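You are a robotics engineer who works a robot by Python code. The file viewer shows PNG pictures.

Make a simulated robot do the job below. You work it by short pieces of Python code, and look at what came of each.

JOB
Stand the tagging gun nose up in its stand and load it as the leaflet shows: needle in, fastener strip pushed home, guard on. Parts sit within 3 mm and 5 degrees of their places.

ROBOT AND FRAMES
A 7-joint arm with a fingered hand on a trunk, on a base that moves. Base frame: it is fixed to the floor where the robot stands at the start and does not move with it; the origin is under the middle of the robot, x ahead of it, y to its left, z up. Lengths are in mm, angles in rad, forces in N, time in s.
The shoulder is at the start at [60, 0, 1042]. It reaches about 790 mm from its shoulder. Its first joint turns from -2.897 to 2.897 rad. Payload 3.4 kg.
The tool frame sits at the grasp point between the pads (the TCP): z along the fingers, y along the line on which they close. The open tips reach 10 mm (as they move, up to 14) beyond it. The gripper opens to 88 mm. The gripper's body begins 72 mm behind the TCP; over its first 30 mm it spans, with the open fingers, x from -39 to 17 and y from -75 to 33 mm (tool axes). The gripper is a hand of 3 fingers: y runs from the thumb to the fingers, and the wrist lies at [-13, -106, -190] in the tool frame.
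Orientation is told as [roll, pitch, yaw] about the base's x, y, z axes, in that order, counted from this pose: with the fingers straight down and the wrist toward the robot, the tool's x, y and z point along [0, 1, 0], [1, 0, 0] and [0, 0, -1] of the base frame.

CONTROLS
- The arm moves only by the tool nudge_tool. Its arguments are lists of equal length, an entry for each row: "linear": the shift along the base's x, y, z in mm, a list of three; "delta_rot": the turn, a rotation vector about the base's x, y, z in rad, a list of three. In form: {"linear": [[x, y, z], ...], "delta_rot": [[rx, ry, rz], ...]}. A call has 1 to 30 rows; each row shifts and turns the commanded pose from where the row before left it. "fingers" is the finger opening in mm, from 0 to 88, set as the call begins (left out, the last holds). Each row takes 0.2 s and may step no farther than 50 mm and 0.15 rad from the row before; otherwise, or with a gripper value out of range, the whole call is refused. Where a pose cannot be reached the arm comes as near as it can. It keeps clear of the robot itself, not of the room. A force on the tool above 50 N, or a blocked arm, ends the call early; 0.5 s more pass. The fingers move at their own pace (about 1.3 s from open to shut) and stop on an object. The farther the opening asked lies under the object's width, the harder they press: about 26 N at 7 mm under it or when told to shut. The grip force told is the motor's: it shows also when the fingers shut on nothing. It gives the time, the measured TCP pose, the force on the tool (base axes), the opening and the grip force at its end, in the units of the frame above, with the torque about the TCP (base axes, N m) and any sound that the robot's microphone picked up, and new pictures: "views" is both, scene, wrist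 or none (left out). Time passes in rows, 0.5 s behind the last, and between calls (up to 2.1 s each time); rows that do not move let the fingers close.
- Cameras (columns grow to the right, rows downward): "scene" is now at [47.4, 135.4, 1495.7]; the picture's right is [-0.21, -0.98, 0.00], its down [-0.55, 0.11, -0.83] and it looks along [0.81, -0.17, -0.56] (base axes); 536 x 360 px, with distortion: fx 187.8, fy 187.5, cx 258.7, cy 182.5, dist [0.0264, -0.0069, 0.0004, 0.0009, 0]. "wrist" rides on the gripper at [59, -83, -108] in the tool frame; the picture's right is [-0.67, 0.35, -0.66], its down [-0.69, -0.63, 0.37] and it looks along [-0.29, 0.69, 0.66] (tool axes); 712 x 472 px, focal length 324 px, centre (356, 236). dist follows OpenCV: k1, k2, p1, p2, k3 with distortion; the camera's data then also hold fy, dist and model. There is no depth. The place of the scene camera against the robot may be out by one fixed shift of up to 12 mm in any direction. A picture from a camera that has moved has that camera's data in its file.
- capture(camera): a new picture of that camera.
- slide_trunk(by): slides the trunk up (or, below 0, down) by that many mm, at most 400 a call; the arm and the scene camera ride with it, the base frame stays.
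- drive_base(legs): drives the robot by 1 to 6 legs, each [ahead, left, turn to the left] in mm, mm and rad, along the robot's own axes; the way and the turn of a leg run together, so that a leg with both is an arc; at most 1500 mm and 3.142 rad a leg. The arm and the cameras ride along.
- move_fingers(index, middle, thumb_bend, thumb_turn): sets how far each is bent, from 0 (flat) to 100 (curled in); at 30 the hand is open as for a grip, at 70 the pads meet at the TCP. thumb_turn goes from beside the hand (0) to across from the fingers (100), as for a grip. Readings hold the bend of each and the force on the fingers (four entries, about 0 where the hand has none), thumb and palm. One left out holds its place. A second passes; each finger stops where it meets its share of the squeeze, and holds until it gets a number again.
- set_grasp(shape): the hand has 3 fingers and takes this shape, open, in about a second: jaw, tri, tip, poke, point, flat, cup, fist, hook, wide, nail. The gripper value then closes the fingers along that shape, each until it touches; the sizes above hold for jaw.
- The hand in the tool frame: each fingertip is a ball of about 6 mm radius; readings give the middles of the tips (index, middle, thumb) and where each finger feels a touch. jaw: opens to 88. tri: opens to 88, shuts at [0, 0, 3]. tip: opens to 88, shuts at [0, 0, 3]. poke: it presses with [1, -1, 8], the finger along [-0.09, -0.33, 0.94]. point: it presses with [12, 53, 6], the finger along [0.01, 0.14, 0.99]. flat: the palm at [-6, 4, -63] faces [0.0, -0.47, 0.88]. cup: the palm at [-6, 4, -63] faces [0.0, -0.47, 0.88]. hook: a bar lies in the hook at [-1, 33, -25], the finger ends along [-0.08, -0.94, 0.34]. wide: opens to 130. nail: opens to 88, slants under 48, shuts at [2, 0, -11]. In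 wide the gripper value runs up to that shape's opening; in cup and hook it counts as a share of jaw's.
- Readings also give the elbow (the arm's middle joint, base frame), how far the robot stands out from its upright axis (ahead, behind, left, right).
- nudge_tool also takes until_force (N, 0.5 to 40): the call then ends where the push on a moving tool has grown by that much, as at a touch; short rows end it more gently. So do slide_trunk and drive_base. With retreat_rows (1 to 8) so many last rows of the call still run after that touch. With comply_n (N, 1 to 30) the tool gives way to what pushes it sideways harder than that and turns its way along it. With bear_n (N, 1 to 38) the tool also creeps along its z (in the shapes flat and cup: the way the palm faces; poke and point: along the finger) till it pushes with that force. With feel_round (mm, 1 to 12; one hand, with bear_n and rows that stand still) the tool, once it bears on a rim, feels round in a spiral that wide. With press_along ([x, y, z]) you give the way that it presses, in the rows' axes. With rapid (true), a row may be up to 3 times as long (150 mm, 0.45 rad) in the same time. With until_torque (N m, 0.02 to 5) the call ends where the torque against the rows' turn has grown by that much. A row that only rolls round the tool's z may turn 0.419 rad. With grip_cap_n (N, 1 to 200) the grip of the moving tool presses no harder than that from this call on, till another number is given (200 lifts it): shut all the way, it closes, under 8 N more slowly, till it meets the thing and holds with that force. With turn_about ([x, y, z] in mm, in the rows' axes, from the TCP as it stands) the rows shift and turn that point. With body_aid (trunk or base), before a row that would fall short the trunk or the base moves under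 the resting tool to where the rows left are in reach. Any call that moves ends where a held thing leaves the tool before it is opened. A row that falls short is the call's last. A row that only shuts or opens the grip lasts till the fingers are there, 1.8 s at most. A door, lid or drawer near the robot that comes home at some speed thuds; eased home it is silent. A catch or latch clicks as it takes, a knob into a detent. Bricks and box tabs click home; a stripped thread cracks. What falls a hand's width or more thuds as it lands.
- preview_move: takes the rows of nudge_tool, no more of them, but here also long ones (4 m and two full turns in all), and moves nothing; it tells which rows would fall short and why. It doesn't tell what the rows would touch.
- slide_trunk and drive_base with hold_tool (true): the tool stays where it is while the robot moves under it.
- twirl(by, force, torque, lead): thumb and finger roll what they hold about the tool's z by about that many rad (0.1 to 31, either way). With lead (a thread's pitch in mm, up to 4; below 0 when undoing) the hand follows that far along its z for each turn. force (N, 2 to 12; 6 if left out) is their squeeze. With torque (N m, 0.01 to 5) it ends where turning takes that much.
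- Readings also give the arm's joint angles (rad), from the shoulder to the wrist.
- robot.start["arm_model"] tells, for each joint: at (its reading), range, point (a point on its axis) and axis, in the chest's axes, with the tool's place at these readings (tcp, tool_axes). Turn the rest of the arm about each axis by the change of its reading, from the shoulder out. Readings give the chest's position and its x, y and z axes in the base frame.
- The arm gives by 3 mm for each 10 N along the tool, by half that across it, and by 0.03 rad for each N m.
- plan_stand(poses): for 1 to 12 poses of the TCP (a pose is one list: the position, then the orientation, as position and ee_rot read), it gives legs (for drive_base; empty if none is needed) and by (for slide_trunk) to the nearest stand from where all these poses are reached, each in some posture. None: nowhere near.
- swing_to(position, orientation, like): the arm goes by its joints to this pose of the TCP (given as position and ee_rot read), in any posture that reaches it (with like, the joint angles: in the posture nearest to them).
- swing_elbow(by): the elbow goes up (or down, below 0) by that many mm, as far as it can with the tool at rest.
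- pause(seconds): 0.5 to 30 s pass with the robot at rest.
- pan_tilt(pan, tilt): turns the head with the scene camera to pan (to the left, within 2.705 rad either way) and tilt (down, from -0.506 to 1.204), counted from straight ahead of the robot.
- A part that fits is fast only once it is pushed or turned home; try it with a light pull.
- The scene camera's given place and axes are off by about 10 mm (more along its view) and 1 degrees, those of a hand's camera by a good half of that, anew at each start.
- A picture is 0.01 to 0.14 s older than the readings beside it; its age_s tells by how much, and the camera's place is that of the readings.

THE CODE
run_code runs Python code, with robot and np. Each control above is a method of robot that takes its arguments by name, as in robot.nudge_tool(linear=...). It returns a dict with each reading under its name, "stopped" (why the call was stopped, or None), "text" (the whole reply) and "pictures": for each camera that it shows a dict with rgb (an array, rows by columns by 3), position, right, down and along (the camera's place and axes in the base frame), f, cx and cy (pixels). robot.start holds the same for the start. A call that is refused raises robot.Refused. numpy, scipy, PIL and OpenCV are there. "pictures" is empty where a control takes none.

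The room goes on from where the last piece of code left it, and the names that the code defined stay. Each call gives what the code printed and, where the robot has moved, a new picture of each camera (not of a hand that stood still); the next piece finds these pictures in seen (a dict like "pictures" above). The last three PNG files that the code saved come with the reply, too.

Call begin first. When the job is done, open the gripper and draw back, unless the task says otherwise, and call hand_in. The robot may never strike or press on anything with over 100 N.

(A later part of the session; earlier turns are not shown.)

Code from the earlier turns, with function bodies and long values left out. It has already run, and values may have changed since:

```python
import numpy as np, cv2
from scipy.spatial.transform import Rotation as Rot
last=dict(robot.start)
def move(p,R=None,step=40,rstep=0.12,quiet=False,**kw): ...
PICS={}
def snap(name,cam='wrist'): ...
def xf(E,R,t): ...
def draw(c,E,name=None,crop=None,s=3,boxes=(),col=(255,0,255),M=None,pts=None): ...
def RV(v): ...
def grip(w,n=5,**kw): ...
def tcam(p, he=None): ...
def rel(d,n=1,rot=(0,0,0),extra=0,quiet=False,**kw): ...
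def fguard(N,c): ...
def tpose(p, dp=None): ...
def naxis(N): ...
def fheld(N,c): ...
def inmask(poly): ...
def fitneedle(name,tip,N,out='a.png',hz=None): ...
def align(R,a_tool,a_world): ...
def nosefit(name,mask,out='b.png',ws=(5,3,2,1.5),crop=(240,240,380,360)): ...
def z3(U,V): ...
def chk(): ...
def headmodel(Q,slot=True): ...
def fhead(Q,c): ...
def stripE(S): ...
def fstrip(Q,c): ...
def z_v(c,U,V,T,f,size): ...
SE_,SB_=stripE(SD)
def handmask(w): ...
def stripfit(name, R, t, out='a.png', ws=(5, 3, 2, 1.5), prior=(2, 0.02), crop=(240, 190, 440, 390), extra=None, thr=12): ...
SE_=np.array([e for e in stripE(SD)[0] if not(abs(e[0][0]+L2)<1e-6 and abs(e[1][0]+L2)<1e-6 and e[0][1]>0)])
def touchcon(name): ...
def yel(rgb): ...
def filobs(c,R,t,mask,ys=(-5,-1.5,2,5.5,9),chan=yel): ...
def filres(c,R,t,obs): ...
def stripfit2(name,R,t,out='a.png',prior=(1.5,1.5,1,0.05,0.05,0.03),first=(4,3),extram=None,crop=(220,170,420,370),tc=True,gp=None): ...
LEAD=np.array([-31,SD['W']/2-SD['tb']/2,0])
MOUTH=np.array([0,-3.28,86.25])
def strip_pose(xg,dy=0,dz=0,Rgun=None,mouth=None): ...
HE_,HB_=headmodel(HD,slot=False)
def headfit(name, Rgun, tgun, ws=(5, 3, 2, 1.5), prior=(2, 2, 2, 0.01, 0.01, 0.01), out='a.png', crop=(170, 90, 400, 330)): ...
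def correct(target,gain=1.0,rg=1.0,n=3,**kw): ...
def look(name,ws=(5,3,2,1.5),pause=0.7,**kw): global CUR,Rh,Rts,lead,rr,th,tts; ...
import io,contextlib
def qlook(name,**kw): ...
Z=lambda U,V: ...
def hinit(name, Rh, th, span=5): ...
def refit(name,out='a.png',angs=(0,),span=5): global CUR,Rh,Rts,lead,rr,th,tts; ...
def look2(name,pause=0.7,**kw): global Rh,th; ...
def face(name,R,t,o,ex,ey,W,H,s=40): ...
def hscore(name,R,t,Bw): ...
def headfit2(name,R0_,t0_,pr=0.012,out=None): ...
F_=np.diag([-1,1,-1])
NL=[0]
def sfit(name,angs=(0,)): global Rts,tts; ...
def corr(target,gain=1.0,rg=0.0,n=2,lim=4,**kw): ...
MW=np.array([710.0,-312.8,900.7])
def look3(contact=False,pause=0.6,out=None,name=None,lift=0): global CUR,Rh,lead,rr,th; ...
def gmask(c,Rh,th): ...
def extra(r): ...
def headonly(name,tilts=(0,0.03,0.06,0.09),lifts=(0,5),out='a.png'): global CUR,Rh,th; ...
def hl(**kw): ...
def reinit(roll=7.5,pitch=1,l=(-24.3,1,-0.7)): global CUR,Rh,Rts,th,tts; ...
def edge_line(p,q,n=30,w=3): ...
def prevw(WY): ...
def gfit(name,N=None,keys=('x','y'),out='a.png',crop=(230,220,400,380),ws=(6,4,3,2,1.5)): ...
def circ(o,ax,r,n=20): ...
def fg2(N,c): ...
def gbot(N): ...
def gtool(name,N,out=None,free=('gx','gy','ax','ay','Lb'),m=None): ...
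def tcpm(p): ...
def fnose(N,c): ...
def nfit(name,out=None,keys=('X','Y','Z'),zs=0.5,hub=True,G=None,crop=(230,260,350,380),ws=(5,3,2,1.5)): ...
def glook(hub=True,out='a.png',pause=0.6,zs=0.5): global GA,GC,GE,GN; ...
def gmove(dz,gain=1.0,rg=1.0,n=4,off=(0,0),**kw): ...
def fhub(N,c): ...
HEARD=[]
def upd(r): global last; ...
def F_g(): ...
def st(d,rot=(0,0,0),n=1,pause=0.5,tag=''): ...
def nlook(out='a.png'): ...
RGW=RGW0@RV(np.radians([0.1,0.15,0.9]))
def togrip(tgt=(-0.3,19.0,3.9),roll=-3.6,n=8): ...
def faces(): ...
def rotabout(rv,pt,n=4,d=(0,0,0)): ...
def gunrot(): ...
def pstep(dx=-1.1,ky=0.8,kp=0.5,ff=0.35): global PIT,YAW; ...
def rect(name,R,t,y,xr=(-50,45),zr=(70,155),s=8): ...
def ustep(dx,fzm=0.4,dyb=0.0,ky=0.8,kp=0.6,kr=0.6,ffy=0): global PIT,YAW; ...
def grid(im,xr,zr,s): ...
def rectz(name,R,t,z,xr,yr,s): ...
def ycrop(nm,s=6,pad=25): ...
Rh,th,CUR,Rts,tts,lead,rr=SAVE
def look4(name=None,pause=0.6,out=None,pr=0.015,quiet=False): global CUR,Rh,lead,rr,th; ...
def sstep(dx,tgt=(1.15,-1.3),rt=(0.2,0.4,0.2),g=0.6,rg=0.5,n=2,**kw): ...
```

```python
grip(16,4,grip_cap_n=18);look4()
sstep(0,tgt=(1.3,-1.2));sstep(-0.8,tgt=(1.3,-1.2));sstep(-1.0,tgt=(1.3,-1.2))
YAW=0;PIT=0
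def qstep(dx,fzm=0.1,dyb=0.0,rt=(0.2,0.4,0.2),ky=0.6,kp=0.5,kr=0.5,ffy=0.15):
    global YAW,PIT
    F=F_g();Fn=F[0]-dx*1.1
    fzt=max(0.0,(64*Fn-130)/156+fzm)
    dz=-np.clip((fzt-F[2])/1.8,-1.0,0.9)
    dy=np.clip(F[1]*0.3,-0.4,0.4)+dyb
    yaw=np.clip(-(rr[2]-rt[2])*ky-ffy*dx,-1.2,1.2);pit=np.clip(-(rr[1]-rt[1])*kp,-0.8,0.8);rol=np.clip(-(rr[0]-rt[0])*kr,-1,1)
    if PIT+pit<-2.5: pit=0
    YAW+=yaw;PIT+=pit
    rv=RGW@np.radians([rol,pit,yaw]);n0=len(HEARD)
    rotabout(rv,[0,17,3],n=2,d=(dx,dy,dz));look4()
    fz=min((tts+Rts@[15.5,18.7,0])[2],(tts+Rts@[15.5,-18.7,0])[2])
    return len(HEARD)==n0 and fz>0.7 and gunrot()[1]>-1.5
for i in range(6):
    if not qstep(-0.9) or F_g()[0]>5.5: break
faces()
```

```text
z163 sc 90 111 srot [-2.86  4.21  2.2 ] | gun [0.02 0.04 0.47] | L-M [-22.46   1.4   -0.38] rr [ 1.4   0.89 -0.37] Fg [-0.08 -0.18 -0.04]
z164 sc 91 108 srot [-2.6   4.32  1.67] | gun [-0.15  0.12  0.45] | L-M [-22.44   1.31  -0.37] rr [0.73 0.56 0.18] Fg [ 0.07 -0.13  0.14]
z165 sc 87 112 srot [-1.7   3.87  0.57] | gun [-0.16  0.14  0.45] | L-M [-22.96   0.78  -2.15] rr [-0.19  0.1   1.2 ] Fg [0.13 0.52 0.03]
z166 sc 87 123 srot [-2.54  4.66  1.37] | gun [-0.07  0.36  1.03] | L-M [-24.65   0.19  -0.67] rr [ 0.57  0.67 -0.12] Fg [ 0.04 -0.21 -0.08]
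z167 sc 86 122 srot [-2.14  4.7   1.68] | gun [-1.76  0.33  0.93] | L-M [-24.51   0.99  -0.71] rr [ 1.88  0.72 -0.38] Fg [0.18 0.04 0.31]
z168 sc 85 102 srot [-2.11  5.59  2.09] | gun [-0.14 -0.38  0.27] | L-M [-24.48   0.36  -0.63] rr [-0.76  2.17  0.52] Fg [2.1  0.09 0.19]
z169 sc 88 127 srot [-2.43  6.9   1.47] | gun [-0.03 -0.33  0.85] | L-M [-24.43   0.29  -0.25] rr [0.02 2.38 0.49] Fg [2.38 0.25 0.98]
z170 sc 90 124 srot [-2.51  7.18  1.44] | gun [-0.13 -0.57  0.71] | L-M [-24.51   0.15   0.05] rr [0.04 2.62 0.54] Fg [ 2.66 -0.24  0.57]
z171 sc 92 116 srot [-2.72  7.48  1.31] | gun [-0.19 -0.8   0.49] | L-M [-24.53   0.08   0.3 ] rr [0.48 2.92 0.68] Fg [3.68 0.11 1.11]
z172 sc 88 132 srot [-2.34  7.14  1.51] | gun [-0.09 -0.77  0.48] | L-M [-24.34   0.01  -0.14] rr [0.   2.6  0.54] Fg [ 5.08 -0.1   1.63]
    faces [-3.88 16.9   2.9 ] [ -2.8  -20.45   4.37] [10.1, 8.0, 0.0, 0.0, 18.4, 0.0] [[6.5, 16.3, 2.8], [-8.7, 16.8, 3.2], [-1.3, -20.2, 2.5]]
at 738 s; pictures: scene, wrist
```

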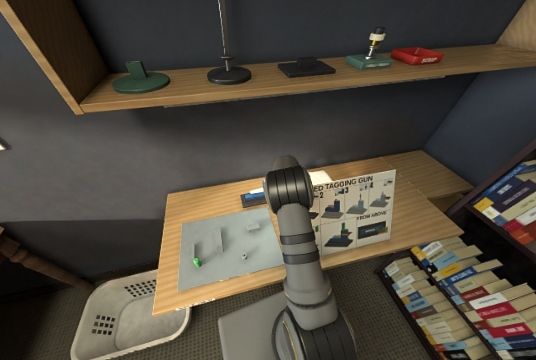

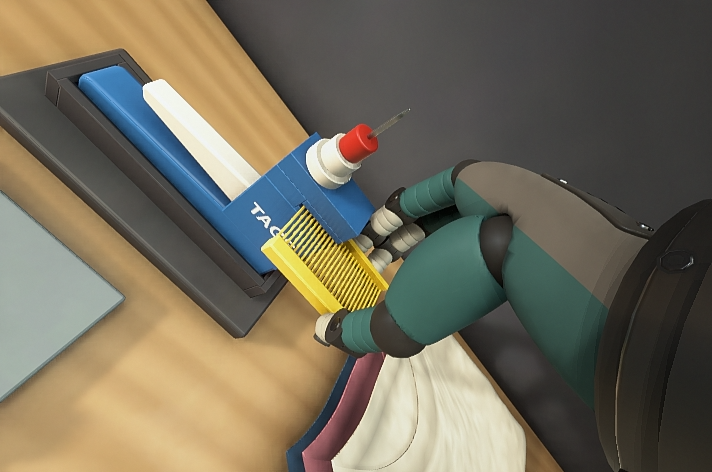

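```python
for i in range(7):
    if F_g()[0]<0.6: break
    qstep(1.1,fzm=0.2)
grip(18,3,grip_cap_n=14)
for i in range(3): sstep(2.5,tgt=(0.9,-1.2),rg=0.7)
faces();print(last['ee_rot'])
```

```text
z173 sc 90 119 srot [-2.83  7.55  1.52] | gun [-0.14 -0.8   0.21] | L-M [-24.58   0.05   0.3 ] rr [0.71 3.04 0.36] Fg [ 3.34 -0.22  1.31]
z174 sc 90 124 srot [-2.72  7.17  1.43] | gun [-0.18 -0.97  0.19] | L-M [-24.51   0.07   0.17] rr [0.25 2.89 0.06] Fg [ 3.76 -0.41  1.1 ]
z175 sc 88 123 srot [-2.85  6.07  1.62] | gun [-0.09 -0.3  -0.33] | L-M [-24.75   0.38  -0.25] rr [0.3  1.28 0.29] Fg [ 1.45 -0.34  0.57]
z176 sc 86 120 srot [-2.63  5.12  1.91] | gun [-0.6  -0.36 -0.82] | L-M [-24.54   0.29  -0.66] rr [ 0.47 -0.31  0.6 ] Fg [ 0.96  0.17 -0.03]
z177 sc 93 107 srot [-2.35  2.99  1.01] | gun [-0.66 -0.16 -1.21] | L-M [-24.26   0.5   -1.74] rr [ 0.25 -2.74  1.4 ] Fg [-0.47 -0.01 -0.63]
z178 sc 89 146 srot [-2.67  3.67  0.29] | gun [-0.07  0.26  0.2 ] | L-M [-22.08   0.46  -0.61] rr [ 0.17 -0.86 -0.22] Fg [-0.27 -0.   -0.6 ]
z179 sc 92 121 srot [-2.12  4.39  1.43] | gun [0.07 0.04 0.12] | L-M [-19.15   0.92  -0.52] rr [-0.26  0.52 -0.76] Fg [-0.09 -0.17  0.02]
z180 sc 98 127 srot [-1.9   4.19  1.53] | gun [ 0.2   0.21 -0.04] | L-M [-16.86   0.96  -1.31] rr [-0.49  0.26 -0.25] Fg [-0.23  0.07 -0.17]
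    faces [-2.43 16.64  3.42] [ -1.38 -20.73   4.62] [8.1, 6.3, 0.1, 0.0, 14.4, 0.0] [[8.0, 16.9, 2.7], [-7.2, 16.4, 2.6], [-0.1, -20.5, 3.1]]
[-0.063, 0.028, -0.082]
at 750 s; pictures: scene, wrist
```

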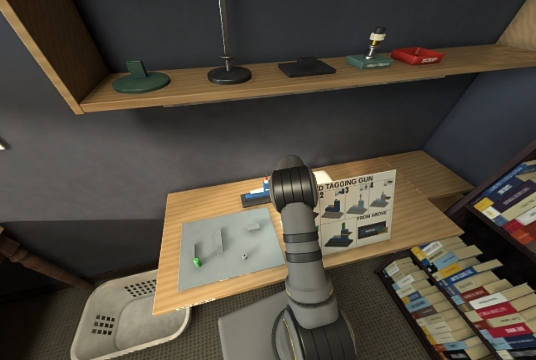

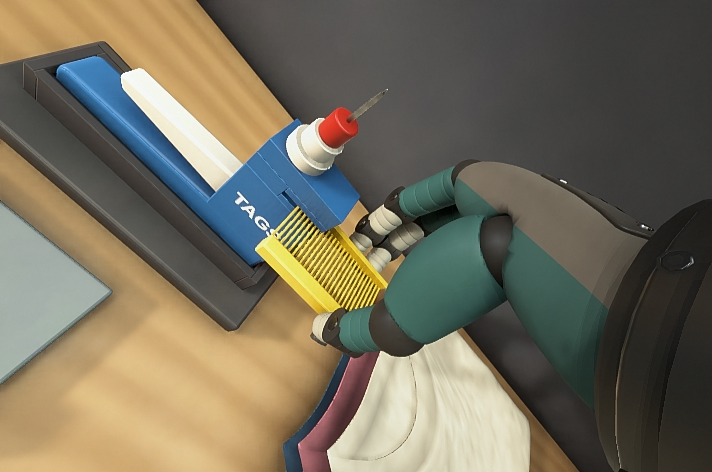

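```python
for i in range(6):
    rel(RGW@[0,0,-0.7],n=1,quiet=True);upd(robot.pause(seconds=0.6));print(F_g())
    if F_g()[2]>2.5: break
look4()
for i in range(7):
    rel(RGW@[-1.0,0,0],n=2,quiet=True);look4(pause=1.0)
    if lead[0]<-23 or gunrot()[1]<-0.6: break
```

```text
[ 0.15 -0.41  0.3 ]
[-0.14 -0.11  0.11]
[0.19 0.43 0.39]
[0.75 0.12 2.45]
[0.72 0.12 2.27]
[0.38 0.3  3.51]
z181 sc 93 123 srot [-2.38  9.2   0.92] | gun [0.23 0.3  0.19] | L-M [-16.75   0.36  -0.29] rr [-0.1   5.2   0.04] Fg [0.45 0.21 3.17]
z182 sc 91 117 srot [-2.38  9.2   1.29] | gun [0.08 0.28 0.15] | L-M [-16.71   0.47  -0.28] rr [ 0.05  5.21 -0.28] Fg [0.54 0.25 3.23]
z183 sc 88 121 srot [-2.36  9.23  1.25] | gun [0.15 0.19 0.25] | L-M [-16.78   0.48  -0.27] rr [ 0.03  5.33 -0.35] Fg [ 2.13 -0.39  4.67]
z184 sc 90 120 srot [-2.29  9.16  1.24] | gun [0.13 0.15 0.25] | L-M [-16.82   0.52  -0.32] rr [-0.01  5.19 -0.44] Fg [ 3.62 -0.52  4.91]
z185 sc 94 125 srot [-2.26  9.16  1.26] | gun [0.11 0.13 0.19] | L-M [-16.86   0.53  -0.26] rr [-0.02  5.2  -0.41] Fg [ 4.31 -0.18  3.68]
z186 sc 90 122 srot [-2.34  8.95  1.79] | gun [-0.08  0.13  0.27] | L-M [-16.94   0.76  -0.47] rr [ 0.1   4.93 -1.06] Fg [ 5.64 -0.45  3.67]
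z187 sc 92 110 srot [-3.34  9.2   2.26] | gun [0.06 0.04 0.13] | L-M [-19.12   1.1    0.66] rr [ 1.09  5.21 -1.53] Fg [ 4.68 -0.28  3.71]
z188 sc 90 112 srot [-3.1   8.96  2.32] | gun [0.08 0.09 0.26] | L-M [-19.01   1.19   0.32] rr [ 0.85  4.91 -1.73] Fg [ 4.76 -0.78  4.61]
at 769 s; pictures: scene, wrist
```

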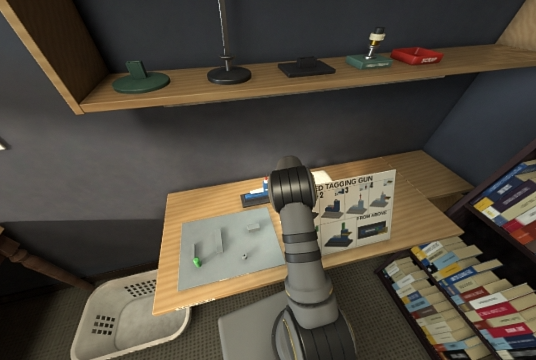

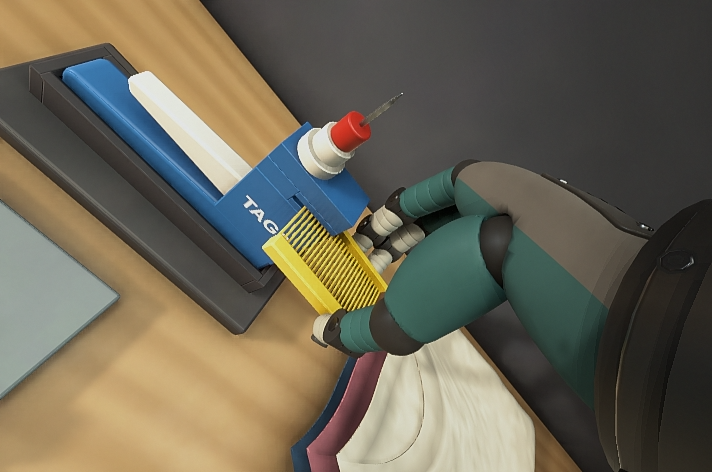

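```python
for i in range(9):
    F=F_g()
    if abs(F[0])<0.6 and abs(F[2])<0.5: break
    rel(RGW@[np.clip(F[0]*0.5,-1,1.3),np.clip(F[1]*0.3,-.5,.5),np.clip(F[2]*0.3,-1,0.9)],n=1,quiet=True);upd(robot.pause(seconds=0.7));print(F_g())
look4();faces()
for i in range(2): sstep(-1.5,tgt=(0.9,-1.2),rg=0.6)
faces();print(last['ee_rot'])
```

```text
[ 4.34 -0.49  3.35]
[ 1.97 -0.17  2.2 ]
[0.12 0.62 1.62]
[0.03 0.33 1.71]
[-0.15  0.18 -0.01]
z189 sc 92 117 srot [-2.32  8.19  1.53] | gun [-0.57  0.15  0.39] | L-M [-20.55   1.32   0.29] rr [ 0.67  4.27 -0.71] Fg [ 0.44 -0.24  0.08]
    faces [-2.26 17.16  2.94] [ -1.16 -20.2    4.38] [8.4, 6.0, 0.0, 0.0, 14.4, 0.0] [[7.4, 17.4, 2.5], [-6.5, 16.3, 4.2], [0.0, -19.9, 3.4]]
z190 sc 91 126 srot [-2.48  9.21  1.19] | gun [-0.17  0.31  1.1 ] | L-M [-21.57   0.95   0.48] rr [ 0.43  4.12 -0.45] Fg [0.13 0.42 0.38]
z191 sc 93 136 srot [-2.8   8.23  1.03] | gun [-0.25  0.11  0.21] | L-M [-23.27   0.77   0.24] rr [0.53 2.37 1.08] Fg [ 0.16 -0.76 -0.18]
    faces [-2.5  17.09  2.62] [ -1.7  -20.26   4.4 ] [8.2, 6.3, 0.0, 0.0, 14.5, 0.0] [[8.3, 17.5, 3.3], [-6.9, 16.5, 3.9], [-0.1, -20.2, 2.9]]
[-0.099, 0.033, -0.064]
at 779 s; pictures: scene, wrist
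```

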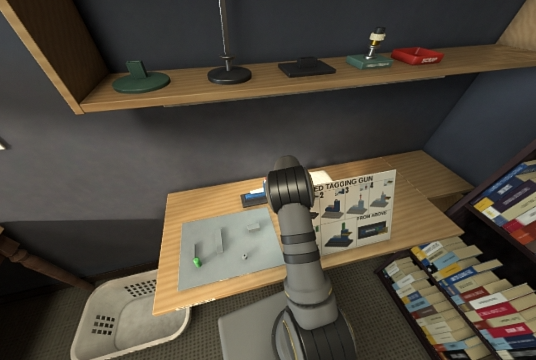

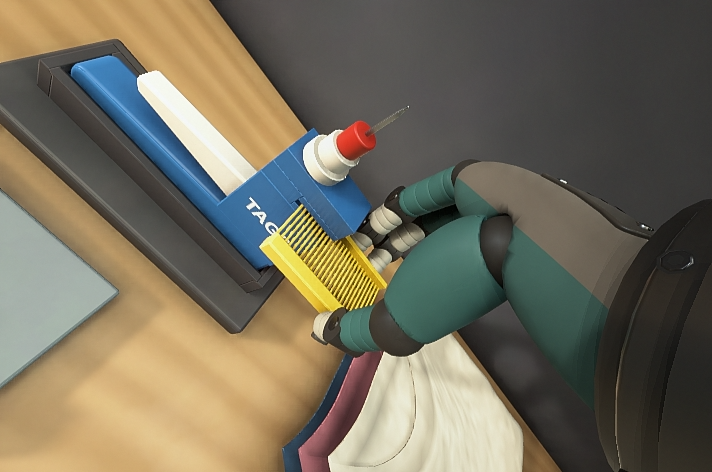

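```python
for dx in (-0.9,-0.6):
    sstep(dx,tgt=(0.4,0.0),rt=(-0.5,2.4,-1.0),rg=0.6)
grip(22,4,grip_cap_n=5);look4()
if lead[0]>-24.3: sstep(-0.6,tgt=(0.3,0.0),rt=(-0.5,2.4,-1.0),rg=0.6)
```

```text
z192 sc 94 96 srot [-3.05  8.91  0.79] | gun [-0.48 -0.03 -0.6 ] | L-M [-23.63   0.12   0.69] rr [0.94 3.18 1.09] Fg [-0.08  0.03  0.31]
z193 sc 95 95 srot [-2.76  9.18  1.03] | gun [-0.27  0.25 -0.62] | L-M [-24.5    0.98   0.09] rr [-0.09  2.58 -0.16] Fg [0.3  0.32 0.28]
z194 sc 93 95 srot [-3.35  9.37  1.19] | gun [ 0.43  0.33 -0.32] | L-M [-24.5    0.75   0.47] rr [-0.18  2.85 -0.63] Fg [0.83 0.23 0.27]
at 784 s; pictures: scene, wrist
```

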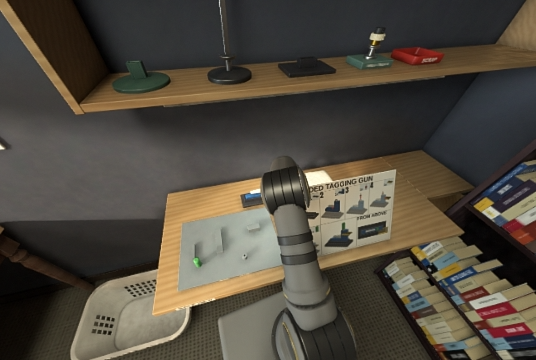

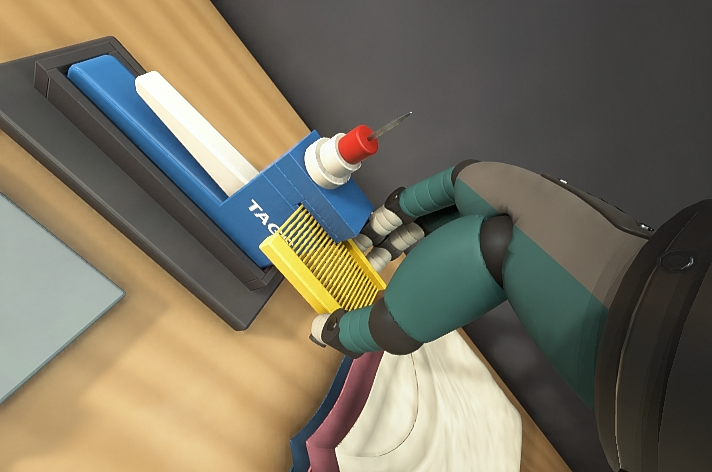

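```python
rel(RGW@[0.3,-0.6,0],n=1,quiet=True);grip(24,3,grip_cap_n=2);look4();print(last['gripper_width'],last['finger forces'])
grip(44,5);look4(out='a.png');print(last['gripper_width'],last['finger forces'])
```

```text
z195 sc 96 57 srot [-3.3   8.94  0.79] | gun [ 0.74  0.11 -1.52] | L-M [-23.99  -0.19   0.58] rr [-0.59  2.66  0.97] Fg [-0.16 -0.    0.25]
32.1 [2.0, 1.4, 0.0, 0.1, 3.3, 0.0]
z196 sc 103 85 srot [-10.92   7.51   0.49] | gun [-0.29 -0.11 -1.76] | L-M [-23.78   0.41  -0.39] rr [8.04 1.43 1.99] Fg [ 0.13 -0.38  0.06]
43.8 [0.0, 0.0, 0.0, 0.1, 0.0, 0.1]
at 788 s; pictures: scene, wrist, a.png
```

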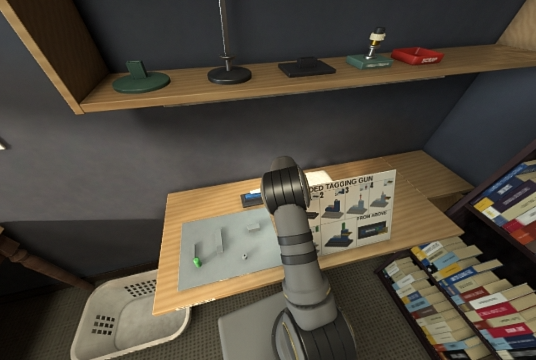

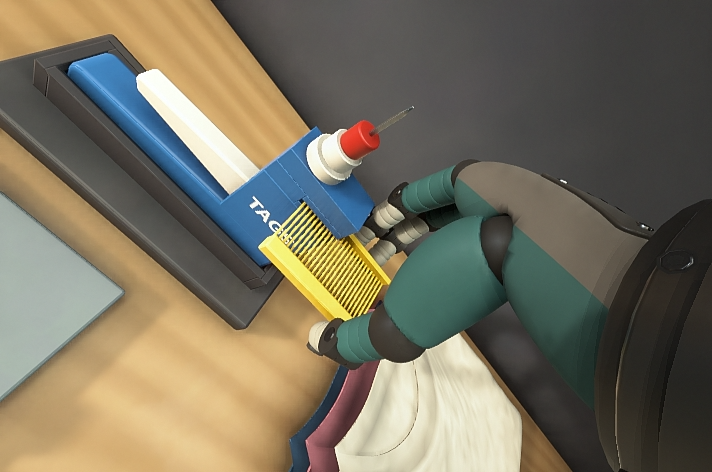

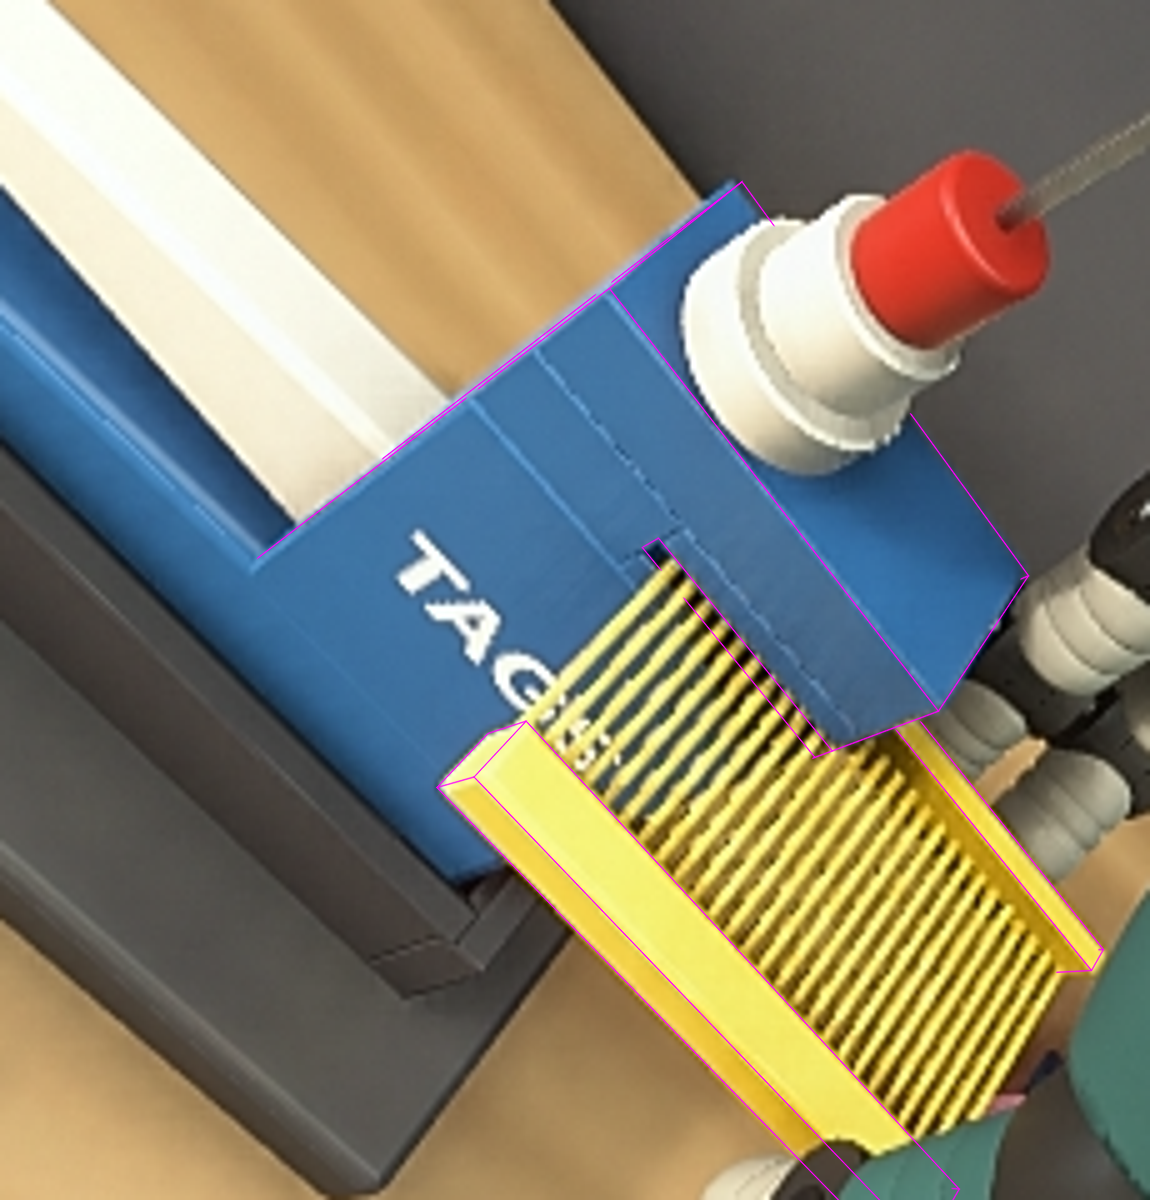

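```python
grip(56,4)
move(np.array([691.6,-333.2,902.2]),PICS['z103']['tR'],step=2,rstep=0.02,until_force=2);chk()
reinit();faces()
```

```text
t 792.1 pos [689.9, -331.8, 900.7] rot [-0.01, -0.075, -0.106] F [0.2, 0.6, 0.7] M [0.02, 0.0, 0.01] w 54.5 g 0.1 stop None
q [0.365, 0.737, -0.042, 1.613, -1.967, -0.225, 1.768] elbow [345.8, -231.1, 1274.9] clear (np.float64(50.0), np.float64(57.0), np.float64(105.0))
z197 sc 127 98 lead_t [46.81 18.66  2.77] rot [-3.95  1.52 -0.24] | gun rot [ 0.   -0.07  0.05] | L-M [-23.73   1.02  -0.75] rr [7.61 0.9  0.06] F [0.08, -0.01, 0.13]
    faces [ 0.33 20.35  3.9 ] [  0.2  -16.96   6.48] [0.0, 0.0, 0.0, 0.0, 0.0, 0.0] None
at 793 s; pictures: scene, wrist, a.png
```

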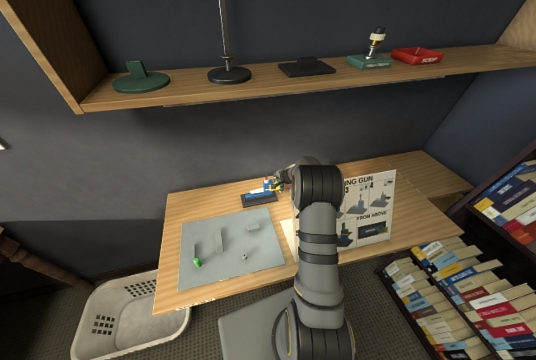

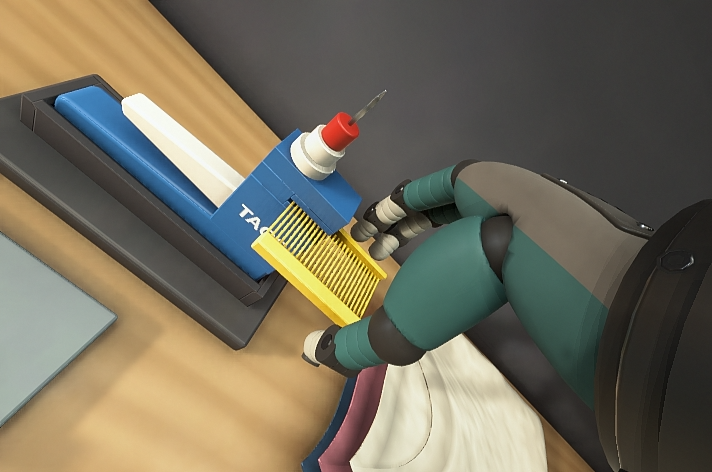

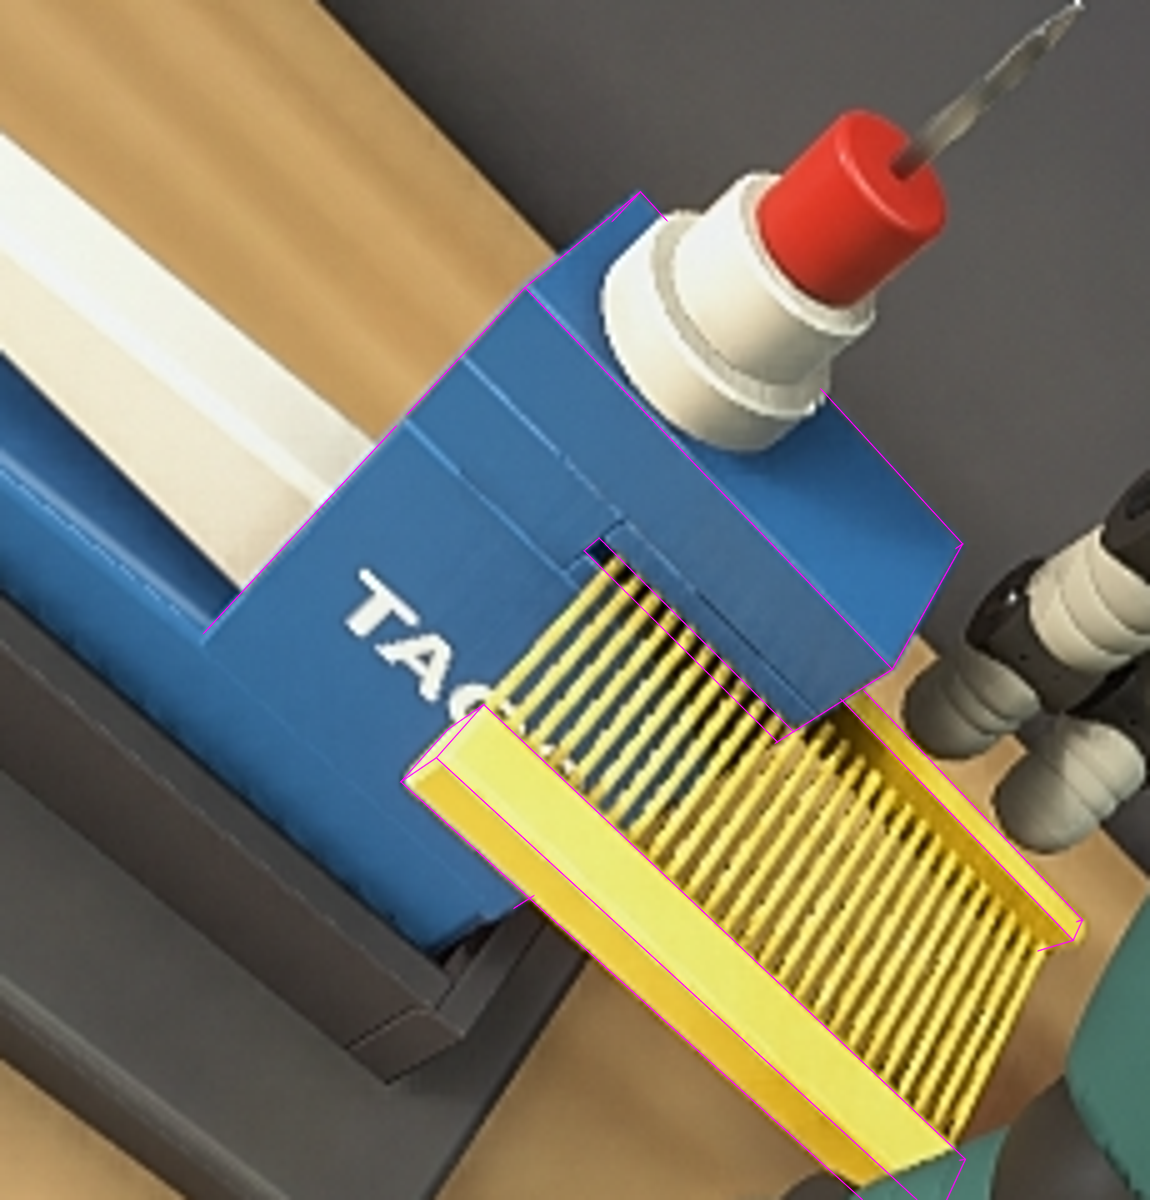

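```python
togrip(tgt=(0.8,19.0,3.9),roll=Rot.from_matrix(Rts@F_).as_rotvec()[0]*57.3,n=2); reinit(l=(-23.7,1,-0.7)); faces()
fc=tts+Rts@[15.5,18.7,0]
assert abs(fc[1]-19)<1.2 and abs(fc[2]-3.9)<1.1, fc
grip(20,9,grip_cap_n=7);look4();faces()
rotabout(-RGW[:,0]*np.radians(rr[0]-0.2),[0,17,3],n=6);look4();faces()
```

```text
move [ 1.29 -0.61  0.11] 0.0
t 793.8 pos [692.5, -333.2, 901.5] rot [-0.01, -0.075, -0.106] F [-0.6, 0.3, 0.0] M [-0.01, -0.01, -0.01] w 54.5 g 0.1 stop None
q [0.358, 0.742, -0.052, 1.604, -1.972, -0.23, 1.777] elbow [347.8, -230.5, 1277.1] clear (np.float64(51.0), np.float64(58.0), np.float64(106.0))
z198 sc 139 107 lead_t [47.03 17.39  2.84] rot [-3.9   1.43 -0.16] | gun rot [ 0.01 -0.09  0.06] | L-M [-23.69   1.3   -1.02] rr [ 7.56  0.83 -0.04] F [-0.04, 0.14, -0.09]
    faces [ 0.55 19.01  3.89] [  0.47 -18.3    6.44] [0.1, 0.1, 0.1, 0.0, 0.0, 0.0] None
z199 sc 100 109 srot [-4.05  1.15 -0.17] | gun [ 0.02 -0.06  0.34] | L-M [-23.67   1.37  -0.82] rr [ 7.7   0.51 -0.31] Fg [ 0.17 -0.28  0.12]
    faces [ 0.53 19.03  3.51] [  0.45 -18.28   6.15] [2.4, 3.1, 0.0, 0.1, 5.6, 0.0] [[6.8, 19.0, 4.4], [-6.5, 18.5, 3.9], [0.1, -19.1, 1.9]]
z200 sc 99 118 srot [-3.65  0.59 -0.13] | gun [-0.27  0.08  0.01] | L-M [-23.14   1.73  -2.27] rr [ 0.08 -0.03 -0.11] Fg [-0.05  0.02 -0.11]
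    faces [ 0.46 18.96  3.69] [  0.39 -18.36   6.07] [2.4, 3.3, 0.1, 0.0, 5.7, 0.0] [[7.9, 18.7, 4.1], [-7.3, 18.8, 2.7], [-0.3, -18.7, 2.4]]
at 800 s; pictures: scene, wrist, a.png
```

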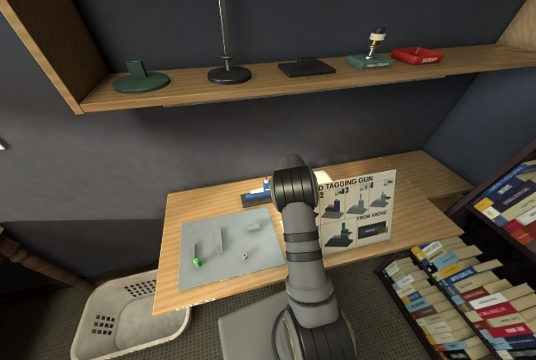

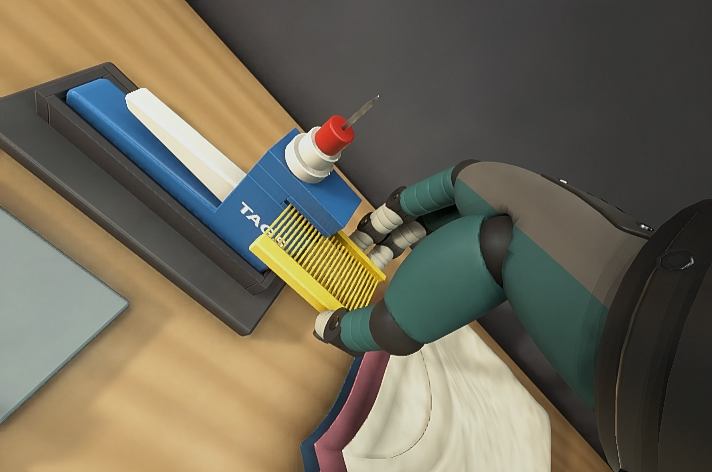

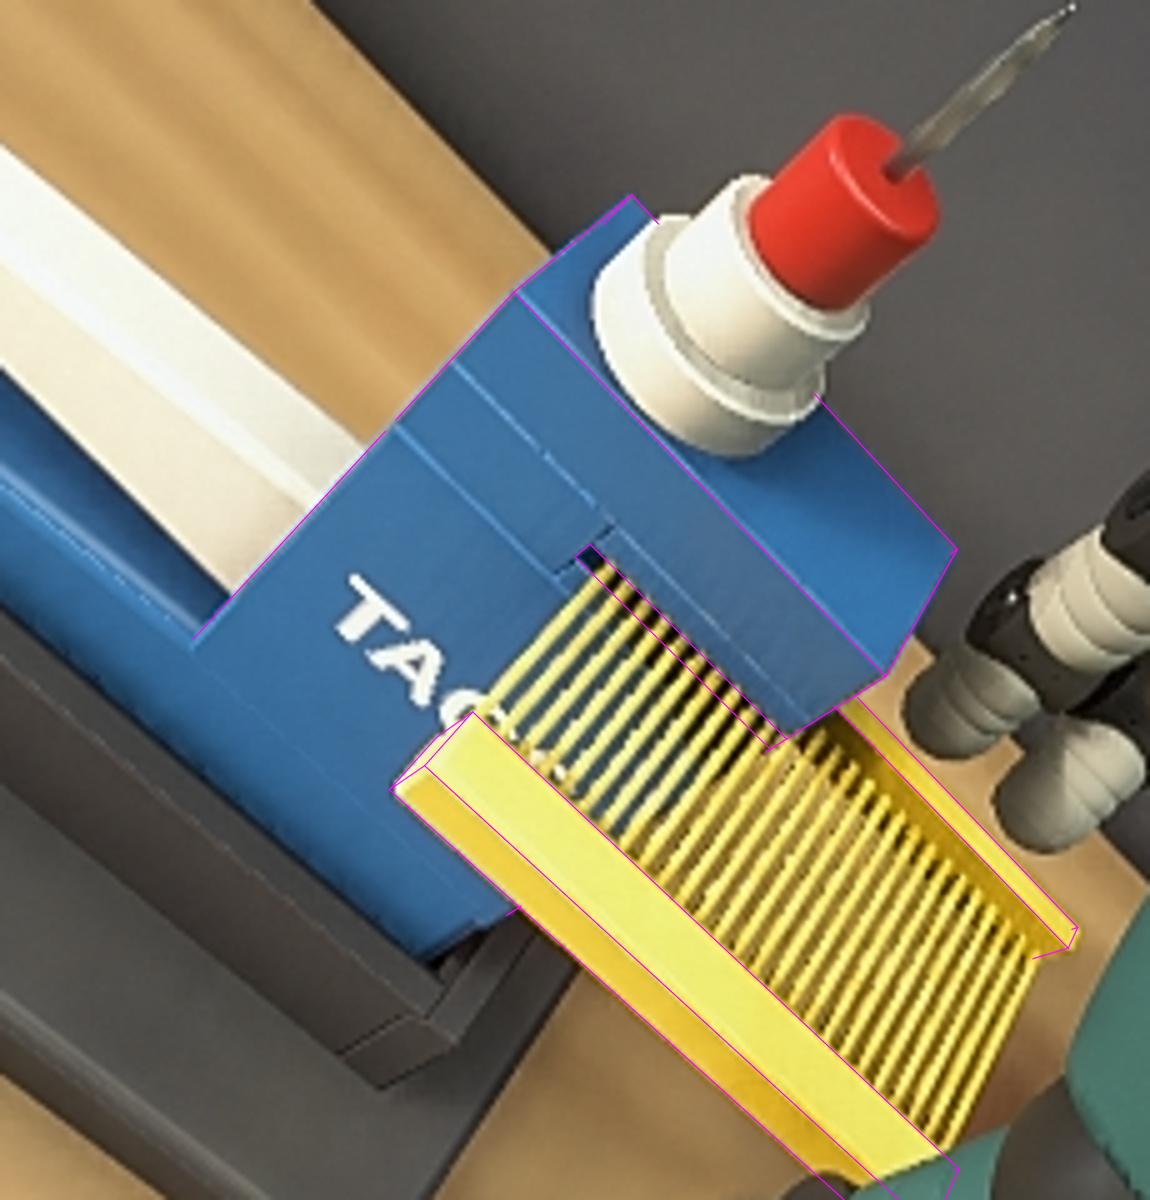

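```python
grip(18,4,grip_cap_n=11);look4();faces()
if (tts+Rts@[15.5,-18.7,0])[2]<6.8:
    grip(14,4,grip_cap_n=22);look4();faces()
    for dx in (-0.7,-0.7,-0.5):
        sstep(dx,tgt=(0.9,-1.2))
        if F_g()[0]>0.5: break
faces()
```

```text
z201 sc 99 118 srot [-2.93  2.53 -1.65] | gun [-0.31  0.09  0.  ] | L-M [-23.33   0.99  -0.35] rr [-0.6   1.95  1.36] Fg [-0.05  0.49 -0.31]
    faces [ 0.73 19.29  3.28] [ -0.3  -18.05   5.22] [4.7, 6.1, 0.1, 0.1, 10.8, 0.0] [[8.4, 18.7, 2.6], [-8.0, 19.3, 4.2], [-1.5, -18.2, 1.9]]
z202 sc 100 116 srot [-3.16  2.05 -0.1 ] | gun [-0.6   0.1  -0.09] | L-M [-23.34   1.43  -0.79] rr [-0.07  1.4  -0.07] Fg [ 0.02 -0.59  0.17]
    faces [ 0.68 19.35  3.28] [  0.65 -17.99   5.34] [9.5, 10.7, 0.0, 0.0, 20.3, 0.0] [[7.8, 18.7, 2.4], [-8.2, 19.1, 2.8], [-0.4, -18.0, 2.7]]
z203 sc 100 112 srot [-3.1   1.62 -0.11] | gun [-0.3  -0.05  0.05] | L-M [-23.77   1.54  -0.28] rr [ 0.09  0.84 -0.13] Fg [ 0.28  0.06 -0.27]
z204 sc 99 108 srot [-2.97  1.99  0.15] | gun [0.07 0.08 0.15] | L-M [-24.69   1.04  -0.4 ] rr [-0.02  1.01 -0.44] Fg [0.54 0.13 0.06]
    faces [ 0.54 19.36  3.38] [  0.68 -17.99   5.32] [9.6, 10.6, 0.0, 0.0, 20.2, 0.0] [[8.1, 18.8, 2.8], [-8.2, 18.9, 3.3], [0.1, -17.5, 1.8]]
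at 806 s; pictures: scene, wrist
```

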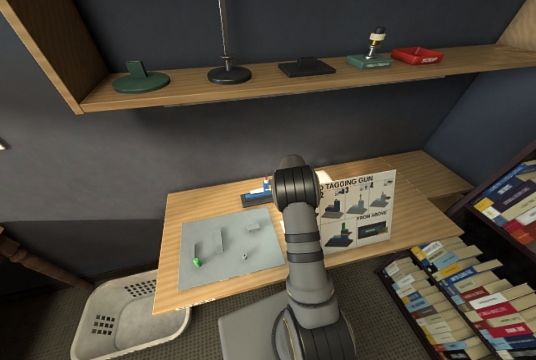

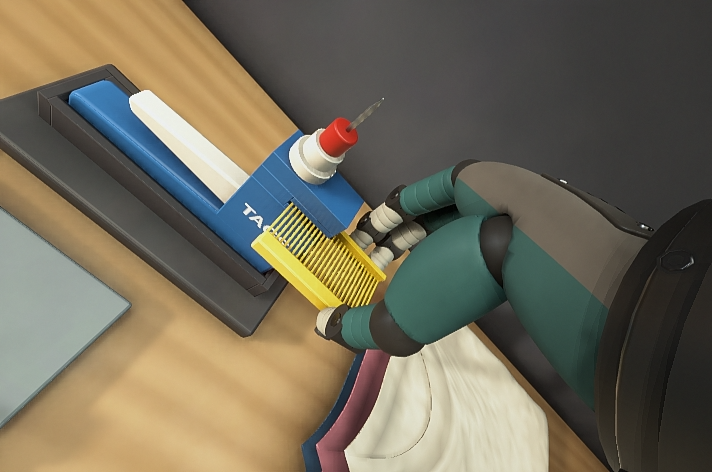

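```python
YAW=0;PIT=0
def lstep(dx,fy,fz=0.3,dymax=1.2,rt=(0.2,0.4,0.2),ffr=0,ffy=0.15,ky=0.6):
    global YAW,PIT
    F=F_g()
    dz=-np.clip((fz-F[2])/2.0,-0.6,0.6);dy=np.clip((F[1]-fy)*0.7,-0.8,dymax)
    yaw=np.clip(-(rr[2]-rt[2])*ky-ffy*dx,-1.2,1.2);pit=np.clip(-(rr[1]-rt[1])*0.4,-0.6,0.6);rol=np.clip(-(rr[0]-rt[0])*0.6+ffr,-1.2,1.2)
    if abs(PIT+pit)>2.5: pit=0
    if abs(YAW+yaw)>8: yaw=0
    YAW+=yaw;PIT+=pit
    rv=RGW@np.radians([rol,pit,yaw]);n0=len(HEARD)
    rotabout(rv,[0,17,3],n=2,d=(dx,dy,dz));look4(pr=0.03)
    fz_=min((tts+Rts@[15.5,18.7,0])[2],(tts+Rts@[15.5,-18.7,0])[2])
    return len(HEARD)==n0 and fz_>0.7 and gunrot()[1]>-1.3
for i in range(8):
    ok=lstep(np.clip((F_g()[0]-1.0)*0.5,-0.5,0.5),-2.0,fz=0.1,ffr=-0.5 if F_g()[1]>-0.7 else 0)
    if not ok or F_g()[1]<-1.6: break
faces();print(YAW,PIT)
```

```text
z205 sc 96 115 srot [-2.91  3.47 -0.88] | gun [ 0.66 -0.19  0.05] | L-M [-24.63   0.49  -0.41] rr [-1.14  2.34  1.12] Fg [ 1.37  0.21 -0.09]
z206 sc 98 120 srot [-3.18  2.92 -1.32] | gun [-0.06  0.01  0.32] | L-M [-24.63   1.22  -0.92] rr [0.13 0.96 0.73] Fg [ 0.91 -0.04  0.12]
z207 sc 99 119 srot [-3.21  3.06 -1.15] | gun [-3.26  0.05  0.07] | L-M [-24.65   1.77  -1.44] rr [3.01 0.83 0.44] Fg [ 1.27 -0.29  0.02]
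z208 sc 98 119 srot [-2.92  2.99 -1.13] | gun [-0.75  0.35  1.12] | L-M [-24.45   1.48  -2.15] rr [-0.87  0.15 -0.71] Fg [ 0.81 -0.36  0.2 ]
z209 sc 96 120 srot [-3.34  3.22 -0.03] | gun [-3.13  0.14  0.28] | L-M [-24.62   1.3   -1.27] rr [ 1.89  0.59 -0.31] Fg [ 0.82 -0.91  1.05]
z210 sc 98 121 srot [-3.28  3.22 -0.13] | gun [-3.19  0.15  0.46] | L-M [-24.65   1.5   -1.23] rr [0.97 0.86 0.03] Fg [ 2.36 -0.8   1.09]
z211 sc 97 118 srot [-3.25  2.27 -0.5 ] | gun [-3.64  0.09  0.21] | L-M [-24.61   1.4   -1.67] rr [ 0.63 -0.43  0.58] Fg [ 0.86 -1.73 -0.23]
    faces [ 0.86 19.15  3.23] [  0.58 -18.19   5.35] [9.1, 10.9, 0.0, 0.1, 22.1, 0.0] [[8.5, 18.8, 2.2], [-6.4, 18.7, 2.8], [-0.1, -17.5, 2.5]]
0.27341900253923446 -1.3978256049508369
at 816 s; pictures: scene, wrist
```

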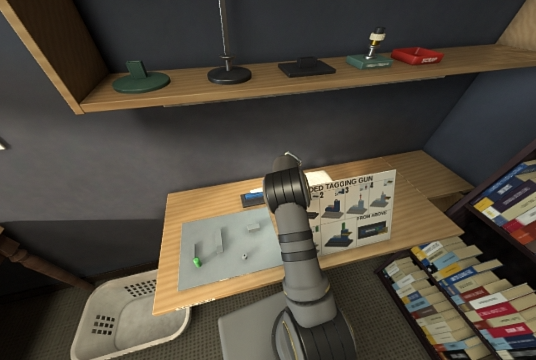

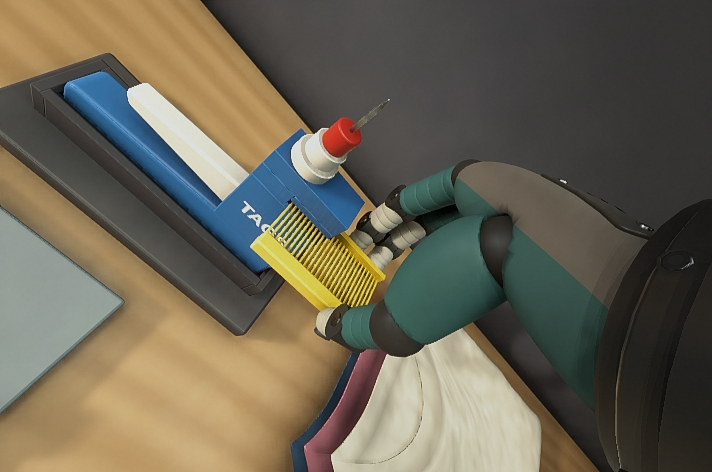

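```python
for i in range(8):
    ok=lstep(-1.2,-2.2,fz=0.5,dymax=0.6)
    if not ok or F_g()[0]>9: break
faces();print(YAW,PIT)
```

```text
z212 sc 95 119 srot [-3.15  2.31 -0.93] | gun [-3.81  0.07  0.1 ] | L-M [-24.56   1.32  -1.83] rr [ 0.7  -0.35  1.12] Fg [ 1.57 -2.76  0.32]
z213 sc 99 117 srot [-3.13  2.09 -1.07] | gun [-3.78 -0.07  0.02] | L-M [-24.64   1.31  -1.55] rr [0.3 0.1 0.8] Fg [ 3.39 -2.2  -0.15]
z214 sc 98 122 srot [-3.29  2.49 -1.28] | gun [-3.82  0.06  0.34] | L-M [-24.71   1.2   -1.2 ] rr [0.5  0.39 0.69] Fg [ 5.11 -2.55  0.3 ]
z215 sc 95 121 srot [-3.11  2.25 -1.4 ] | gun [-3.84 -0.04  0.23] | L-M [-24.6    1.56  -1.86] rr [0.34 0.28 0.4 ] Fg [ 6.29 -2.44  0.81]
z216 sc 97 118 srot [-3.48  2.22 -1.2 ] | gun [-3.69 -0.52  0.06] | L-M [-24.69   1.37  -1.35] rr [0.68 0.71 0.39] Fg [ 7.28 -2.44  1.9 ]
z217 sc 98 119 srot [-3.83  2.15 -0.79] | gun [-3.62 -0.93  0.07] | L-M [-24.74   1.38  -1.17] rr [0.62 0.98 0.28] Fg [ 7.74 -1.21  2.6 ]
z218 sc 98 113 srot [-3.65  2.15 -0.89] | gun [-3.91 -1.33  0.22] | L-M [-24.74   1.33  -1.1 ] rr [0.38 1.11 0.15] Fg [ 8.94 -2.03  3.58]
    faces [-0.25 18.79  2.89] [ -0.78 -18.53   5.28] [9.5, 10.7, 0.0, 0.0, 22.8, 0.1] [[8.0, 18.5, 4.1], [-8.1, 18.6, 2.4], [-1.1, -18.9, 1.9]]
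-0.18452732806343375 -0.9544209091849801
at 825 s; pictures: scene, wrist
```

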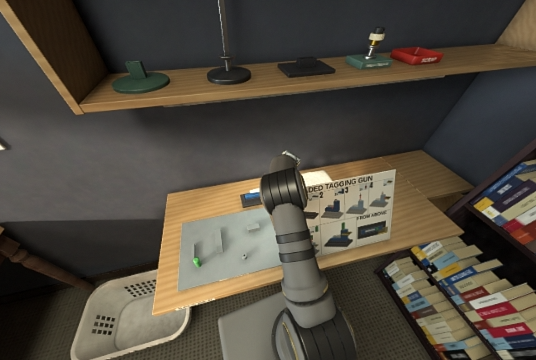

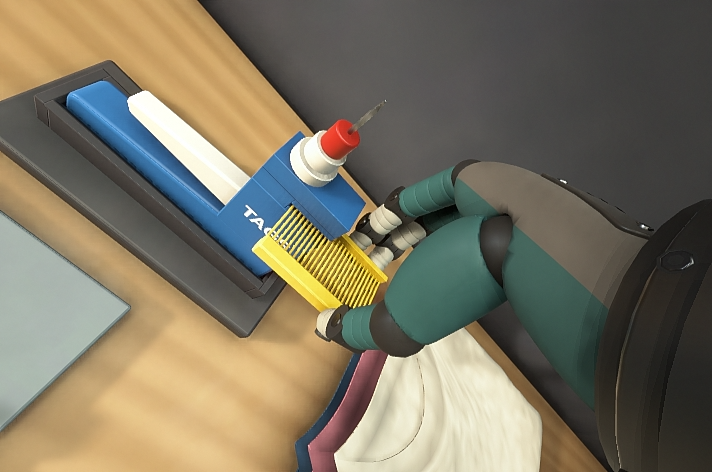

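```python
for i in range(12):
    F=F_g();g=gunrot()
    if F[0]<1.0 and F[1]>-0.5 and g[1]>-0.3: break
    lstep(np.clip((F[0]-0.6)*0.5,0,1.4),0,fz=max(0.4,(64*F[0]-130)/156*0.9)+(0.6 if g[1]<-0.3 else 0),ffy=0.05)
for i in range(6):
    if gunrot()[0]>-0.5: break
    rotabout(RGW@np.radians([np.clip(-(rr[0]-0.2)*0.5+0.5,-1,1.2),0,0]),[0,17,3],n=2,d=(np.clip((F_g()[0]-0.6)*0.5,-.4,.5),-1.1,np.clip((F_g()[2]-0.1)*0.4,-.5,.4)));look4(pr=0.03)
faces()
```

```text
z219 sc 97 113 srot [-3.61  1.9  -0.16] | gun [-3.79 -1.37  0.14] | L-M [-24.76   1.37  -1.3 ] rr [ 0.22  0.93 -0.49] Fg [ 8.42 -1.75  3.02]
z220 sc 95 116 srot [-3.54  1.93  1.18] | gun [-3.61 -1.26  0.33] | L-M [-24.73   1.49  -1.56] rr [-0.29  0.73 -1.56] Fg [ 6.33 -1.61  2.7 ]
z221 sc 97 112 srot [-3.62  3.07  1.77] | gun [-3.4  -1.07  0.24] | L-M [-24.86   1.26  -0.88] rr [-0.27  1.16 -1.12] Fg [ 3.72 -0.11  1.34]
z222 sc 99 115 srot [-2.85  2.54  0.98] | gun [-2.65 -0.78  0.06] | L-M [-24.68   1.52  -1.87] rr [-1.58  0.39  0.25] Fg [ 2.65 -0.15  0.98]
z223 sc 100 113 srot [-2.61  3.15 -1.16] | gun [-1.62 -0.61  0.19] | L-M [-24.6    0.31  -1.45] rr [-1.86  0.42  2.2 ] Fg [1.82 0.12 0.95]
z224 sc 100 114 srot [-2.28  2.81 -1.83] | gun [-0.8  -0.22  0.56] | L-M [-24.52   0.36  -2.07] rr [-1.77 -0.14  1.91] Fg [ 1.64 -0.36  0.34]
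z225 sc 99 133 srot [-2.73  2.88 -0.22] | gun [-3.35  0.41  0.73] | L-M [-24.59   1.18  -1.17] rr [ 2.46 -0.34 -1.15] Fg [ 0.97 -0.12  0.29]
z226 sc 101 136 srot [-2.63  2.6   0.2 ] | gun [-2.1   0.44  1.04] | L-M [-24.47   1.62  -1.55] rr [ 0.55 -0.6  -1.65] Fg [ 0.04 -0.26  0.17]
z227 sc 100 142 srot [-2.63  2.65  0.44] | gun [-1.06  0.44  0.88] | L-M [-24.47   1.52  -1.81] rr [-0.47 -0.56 -1.84] Fg [ 0.67 -0.3   0.16]
z228 sc 98 148 srot [-2.19  1.73 -0.77] | gun [0.03 0.39 0.61] | L-M [-24.39   1.46  -1.89] rr [-1.09 -1.64 -0.4 ] Fg [ 0.8  0.  -0.1]
    faces [ 0.27 19.48  3.83] [ -0.21 -17.89   5.27] [9.9, 11.2, 0.1, 0.0, 21.2, 0.1] [[8.1, 19.1, 3.5], [-8.8, 18.7, 3.2], [-1.4, -18.1, 2.1]]
at 839 s; pictures: scene, wrist
```

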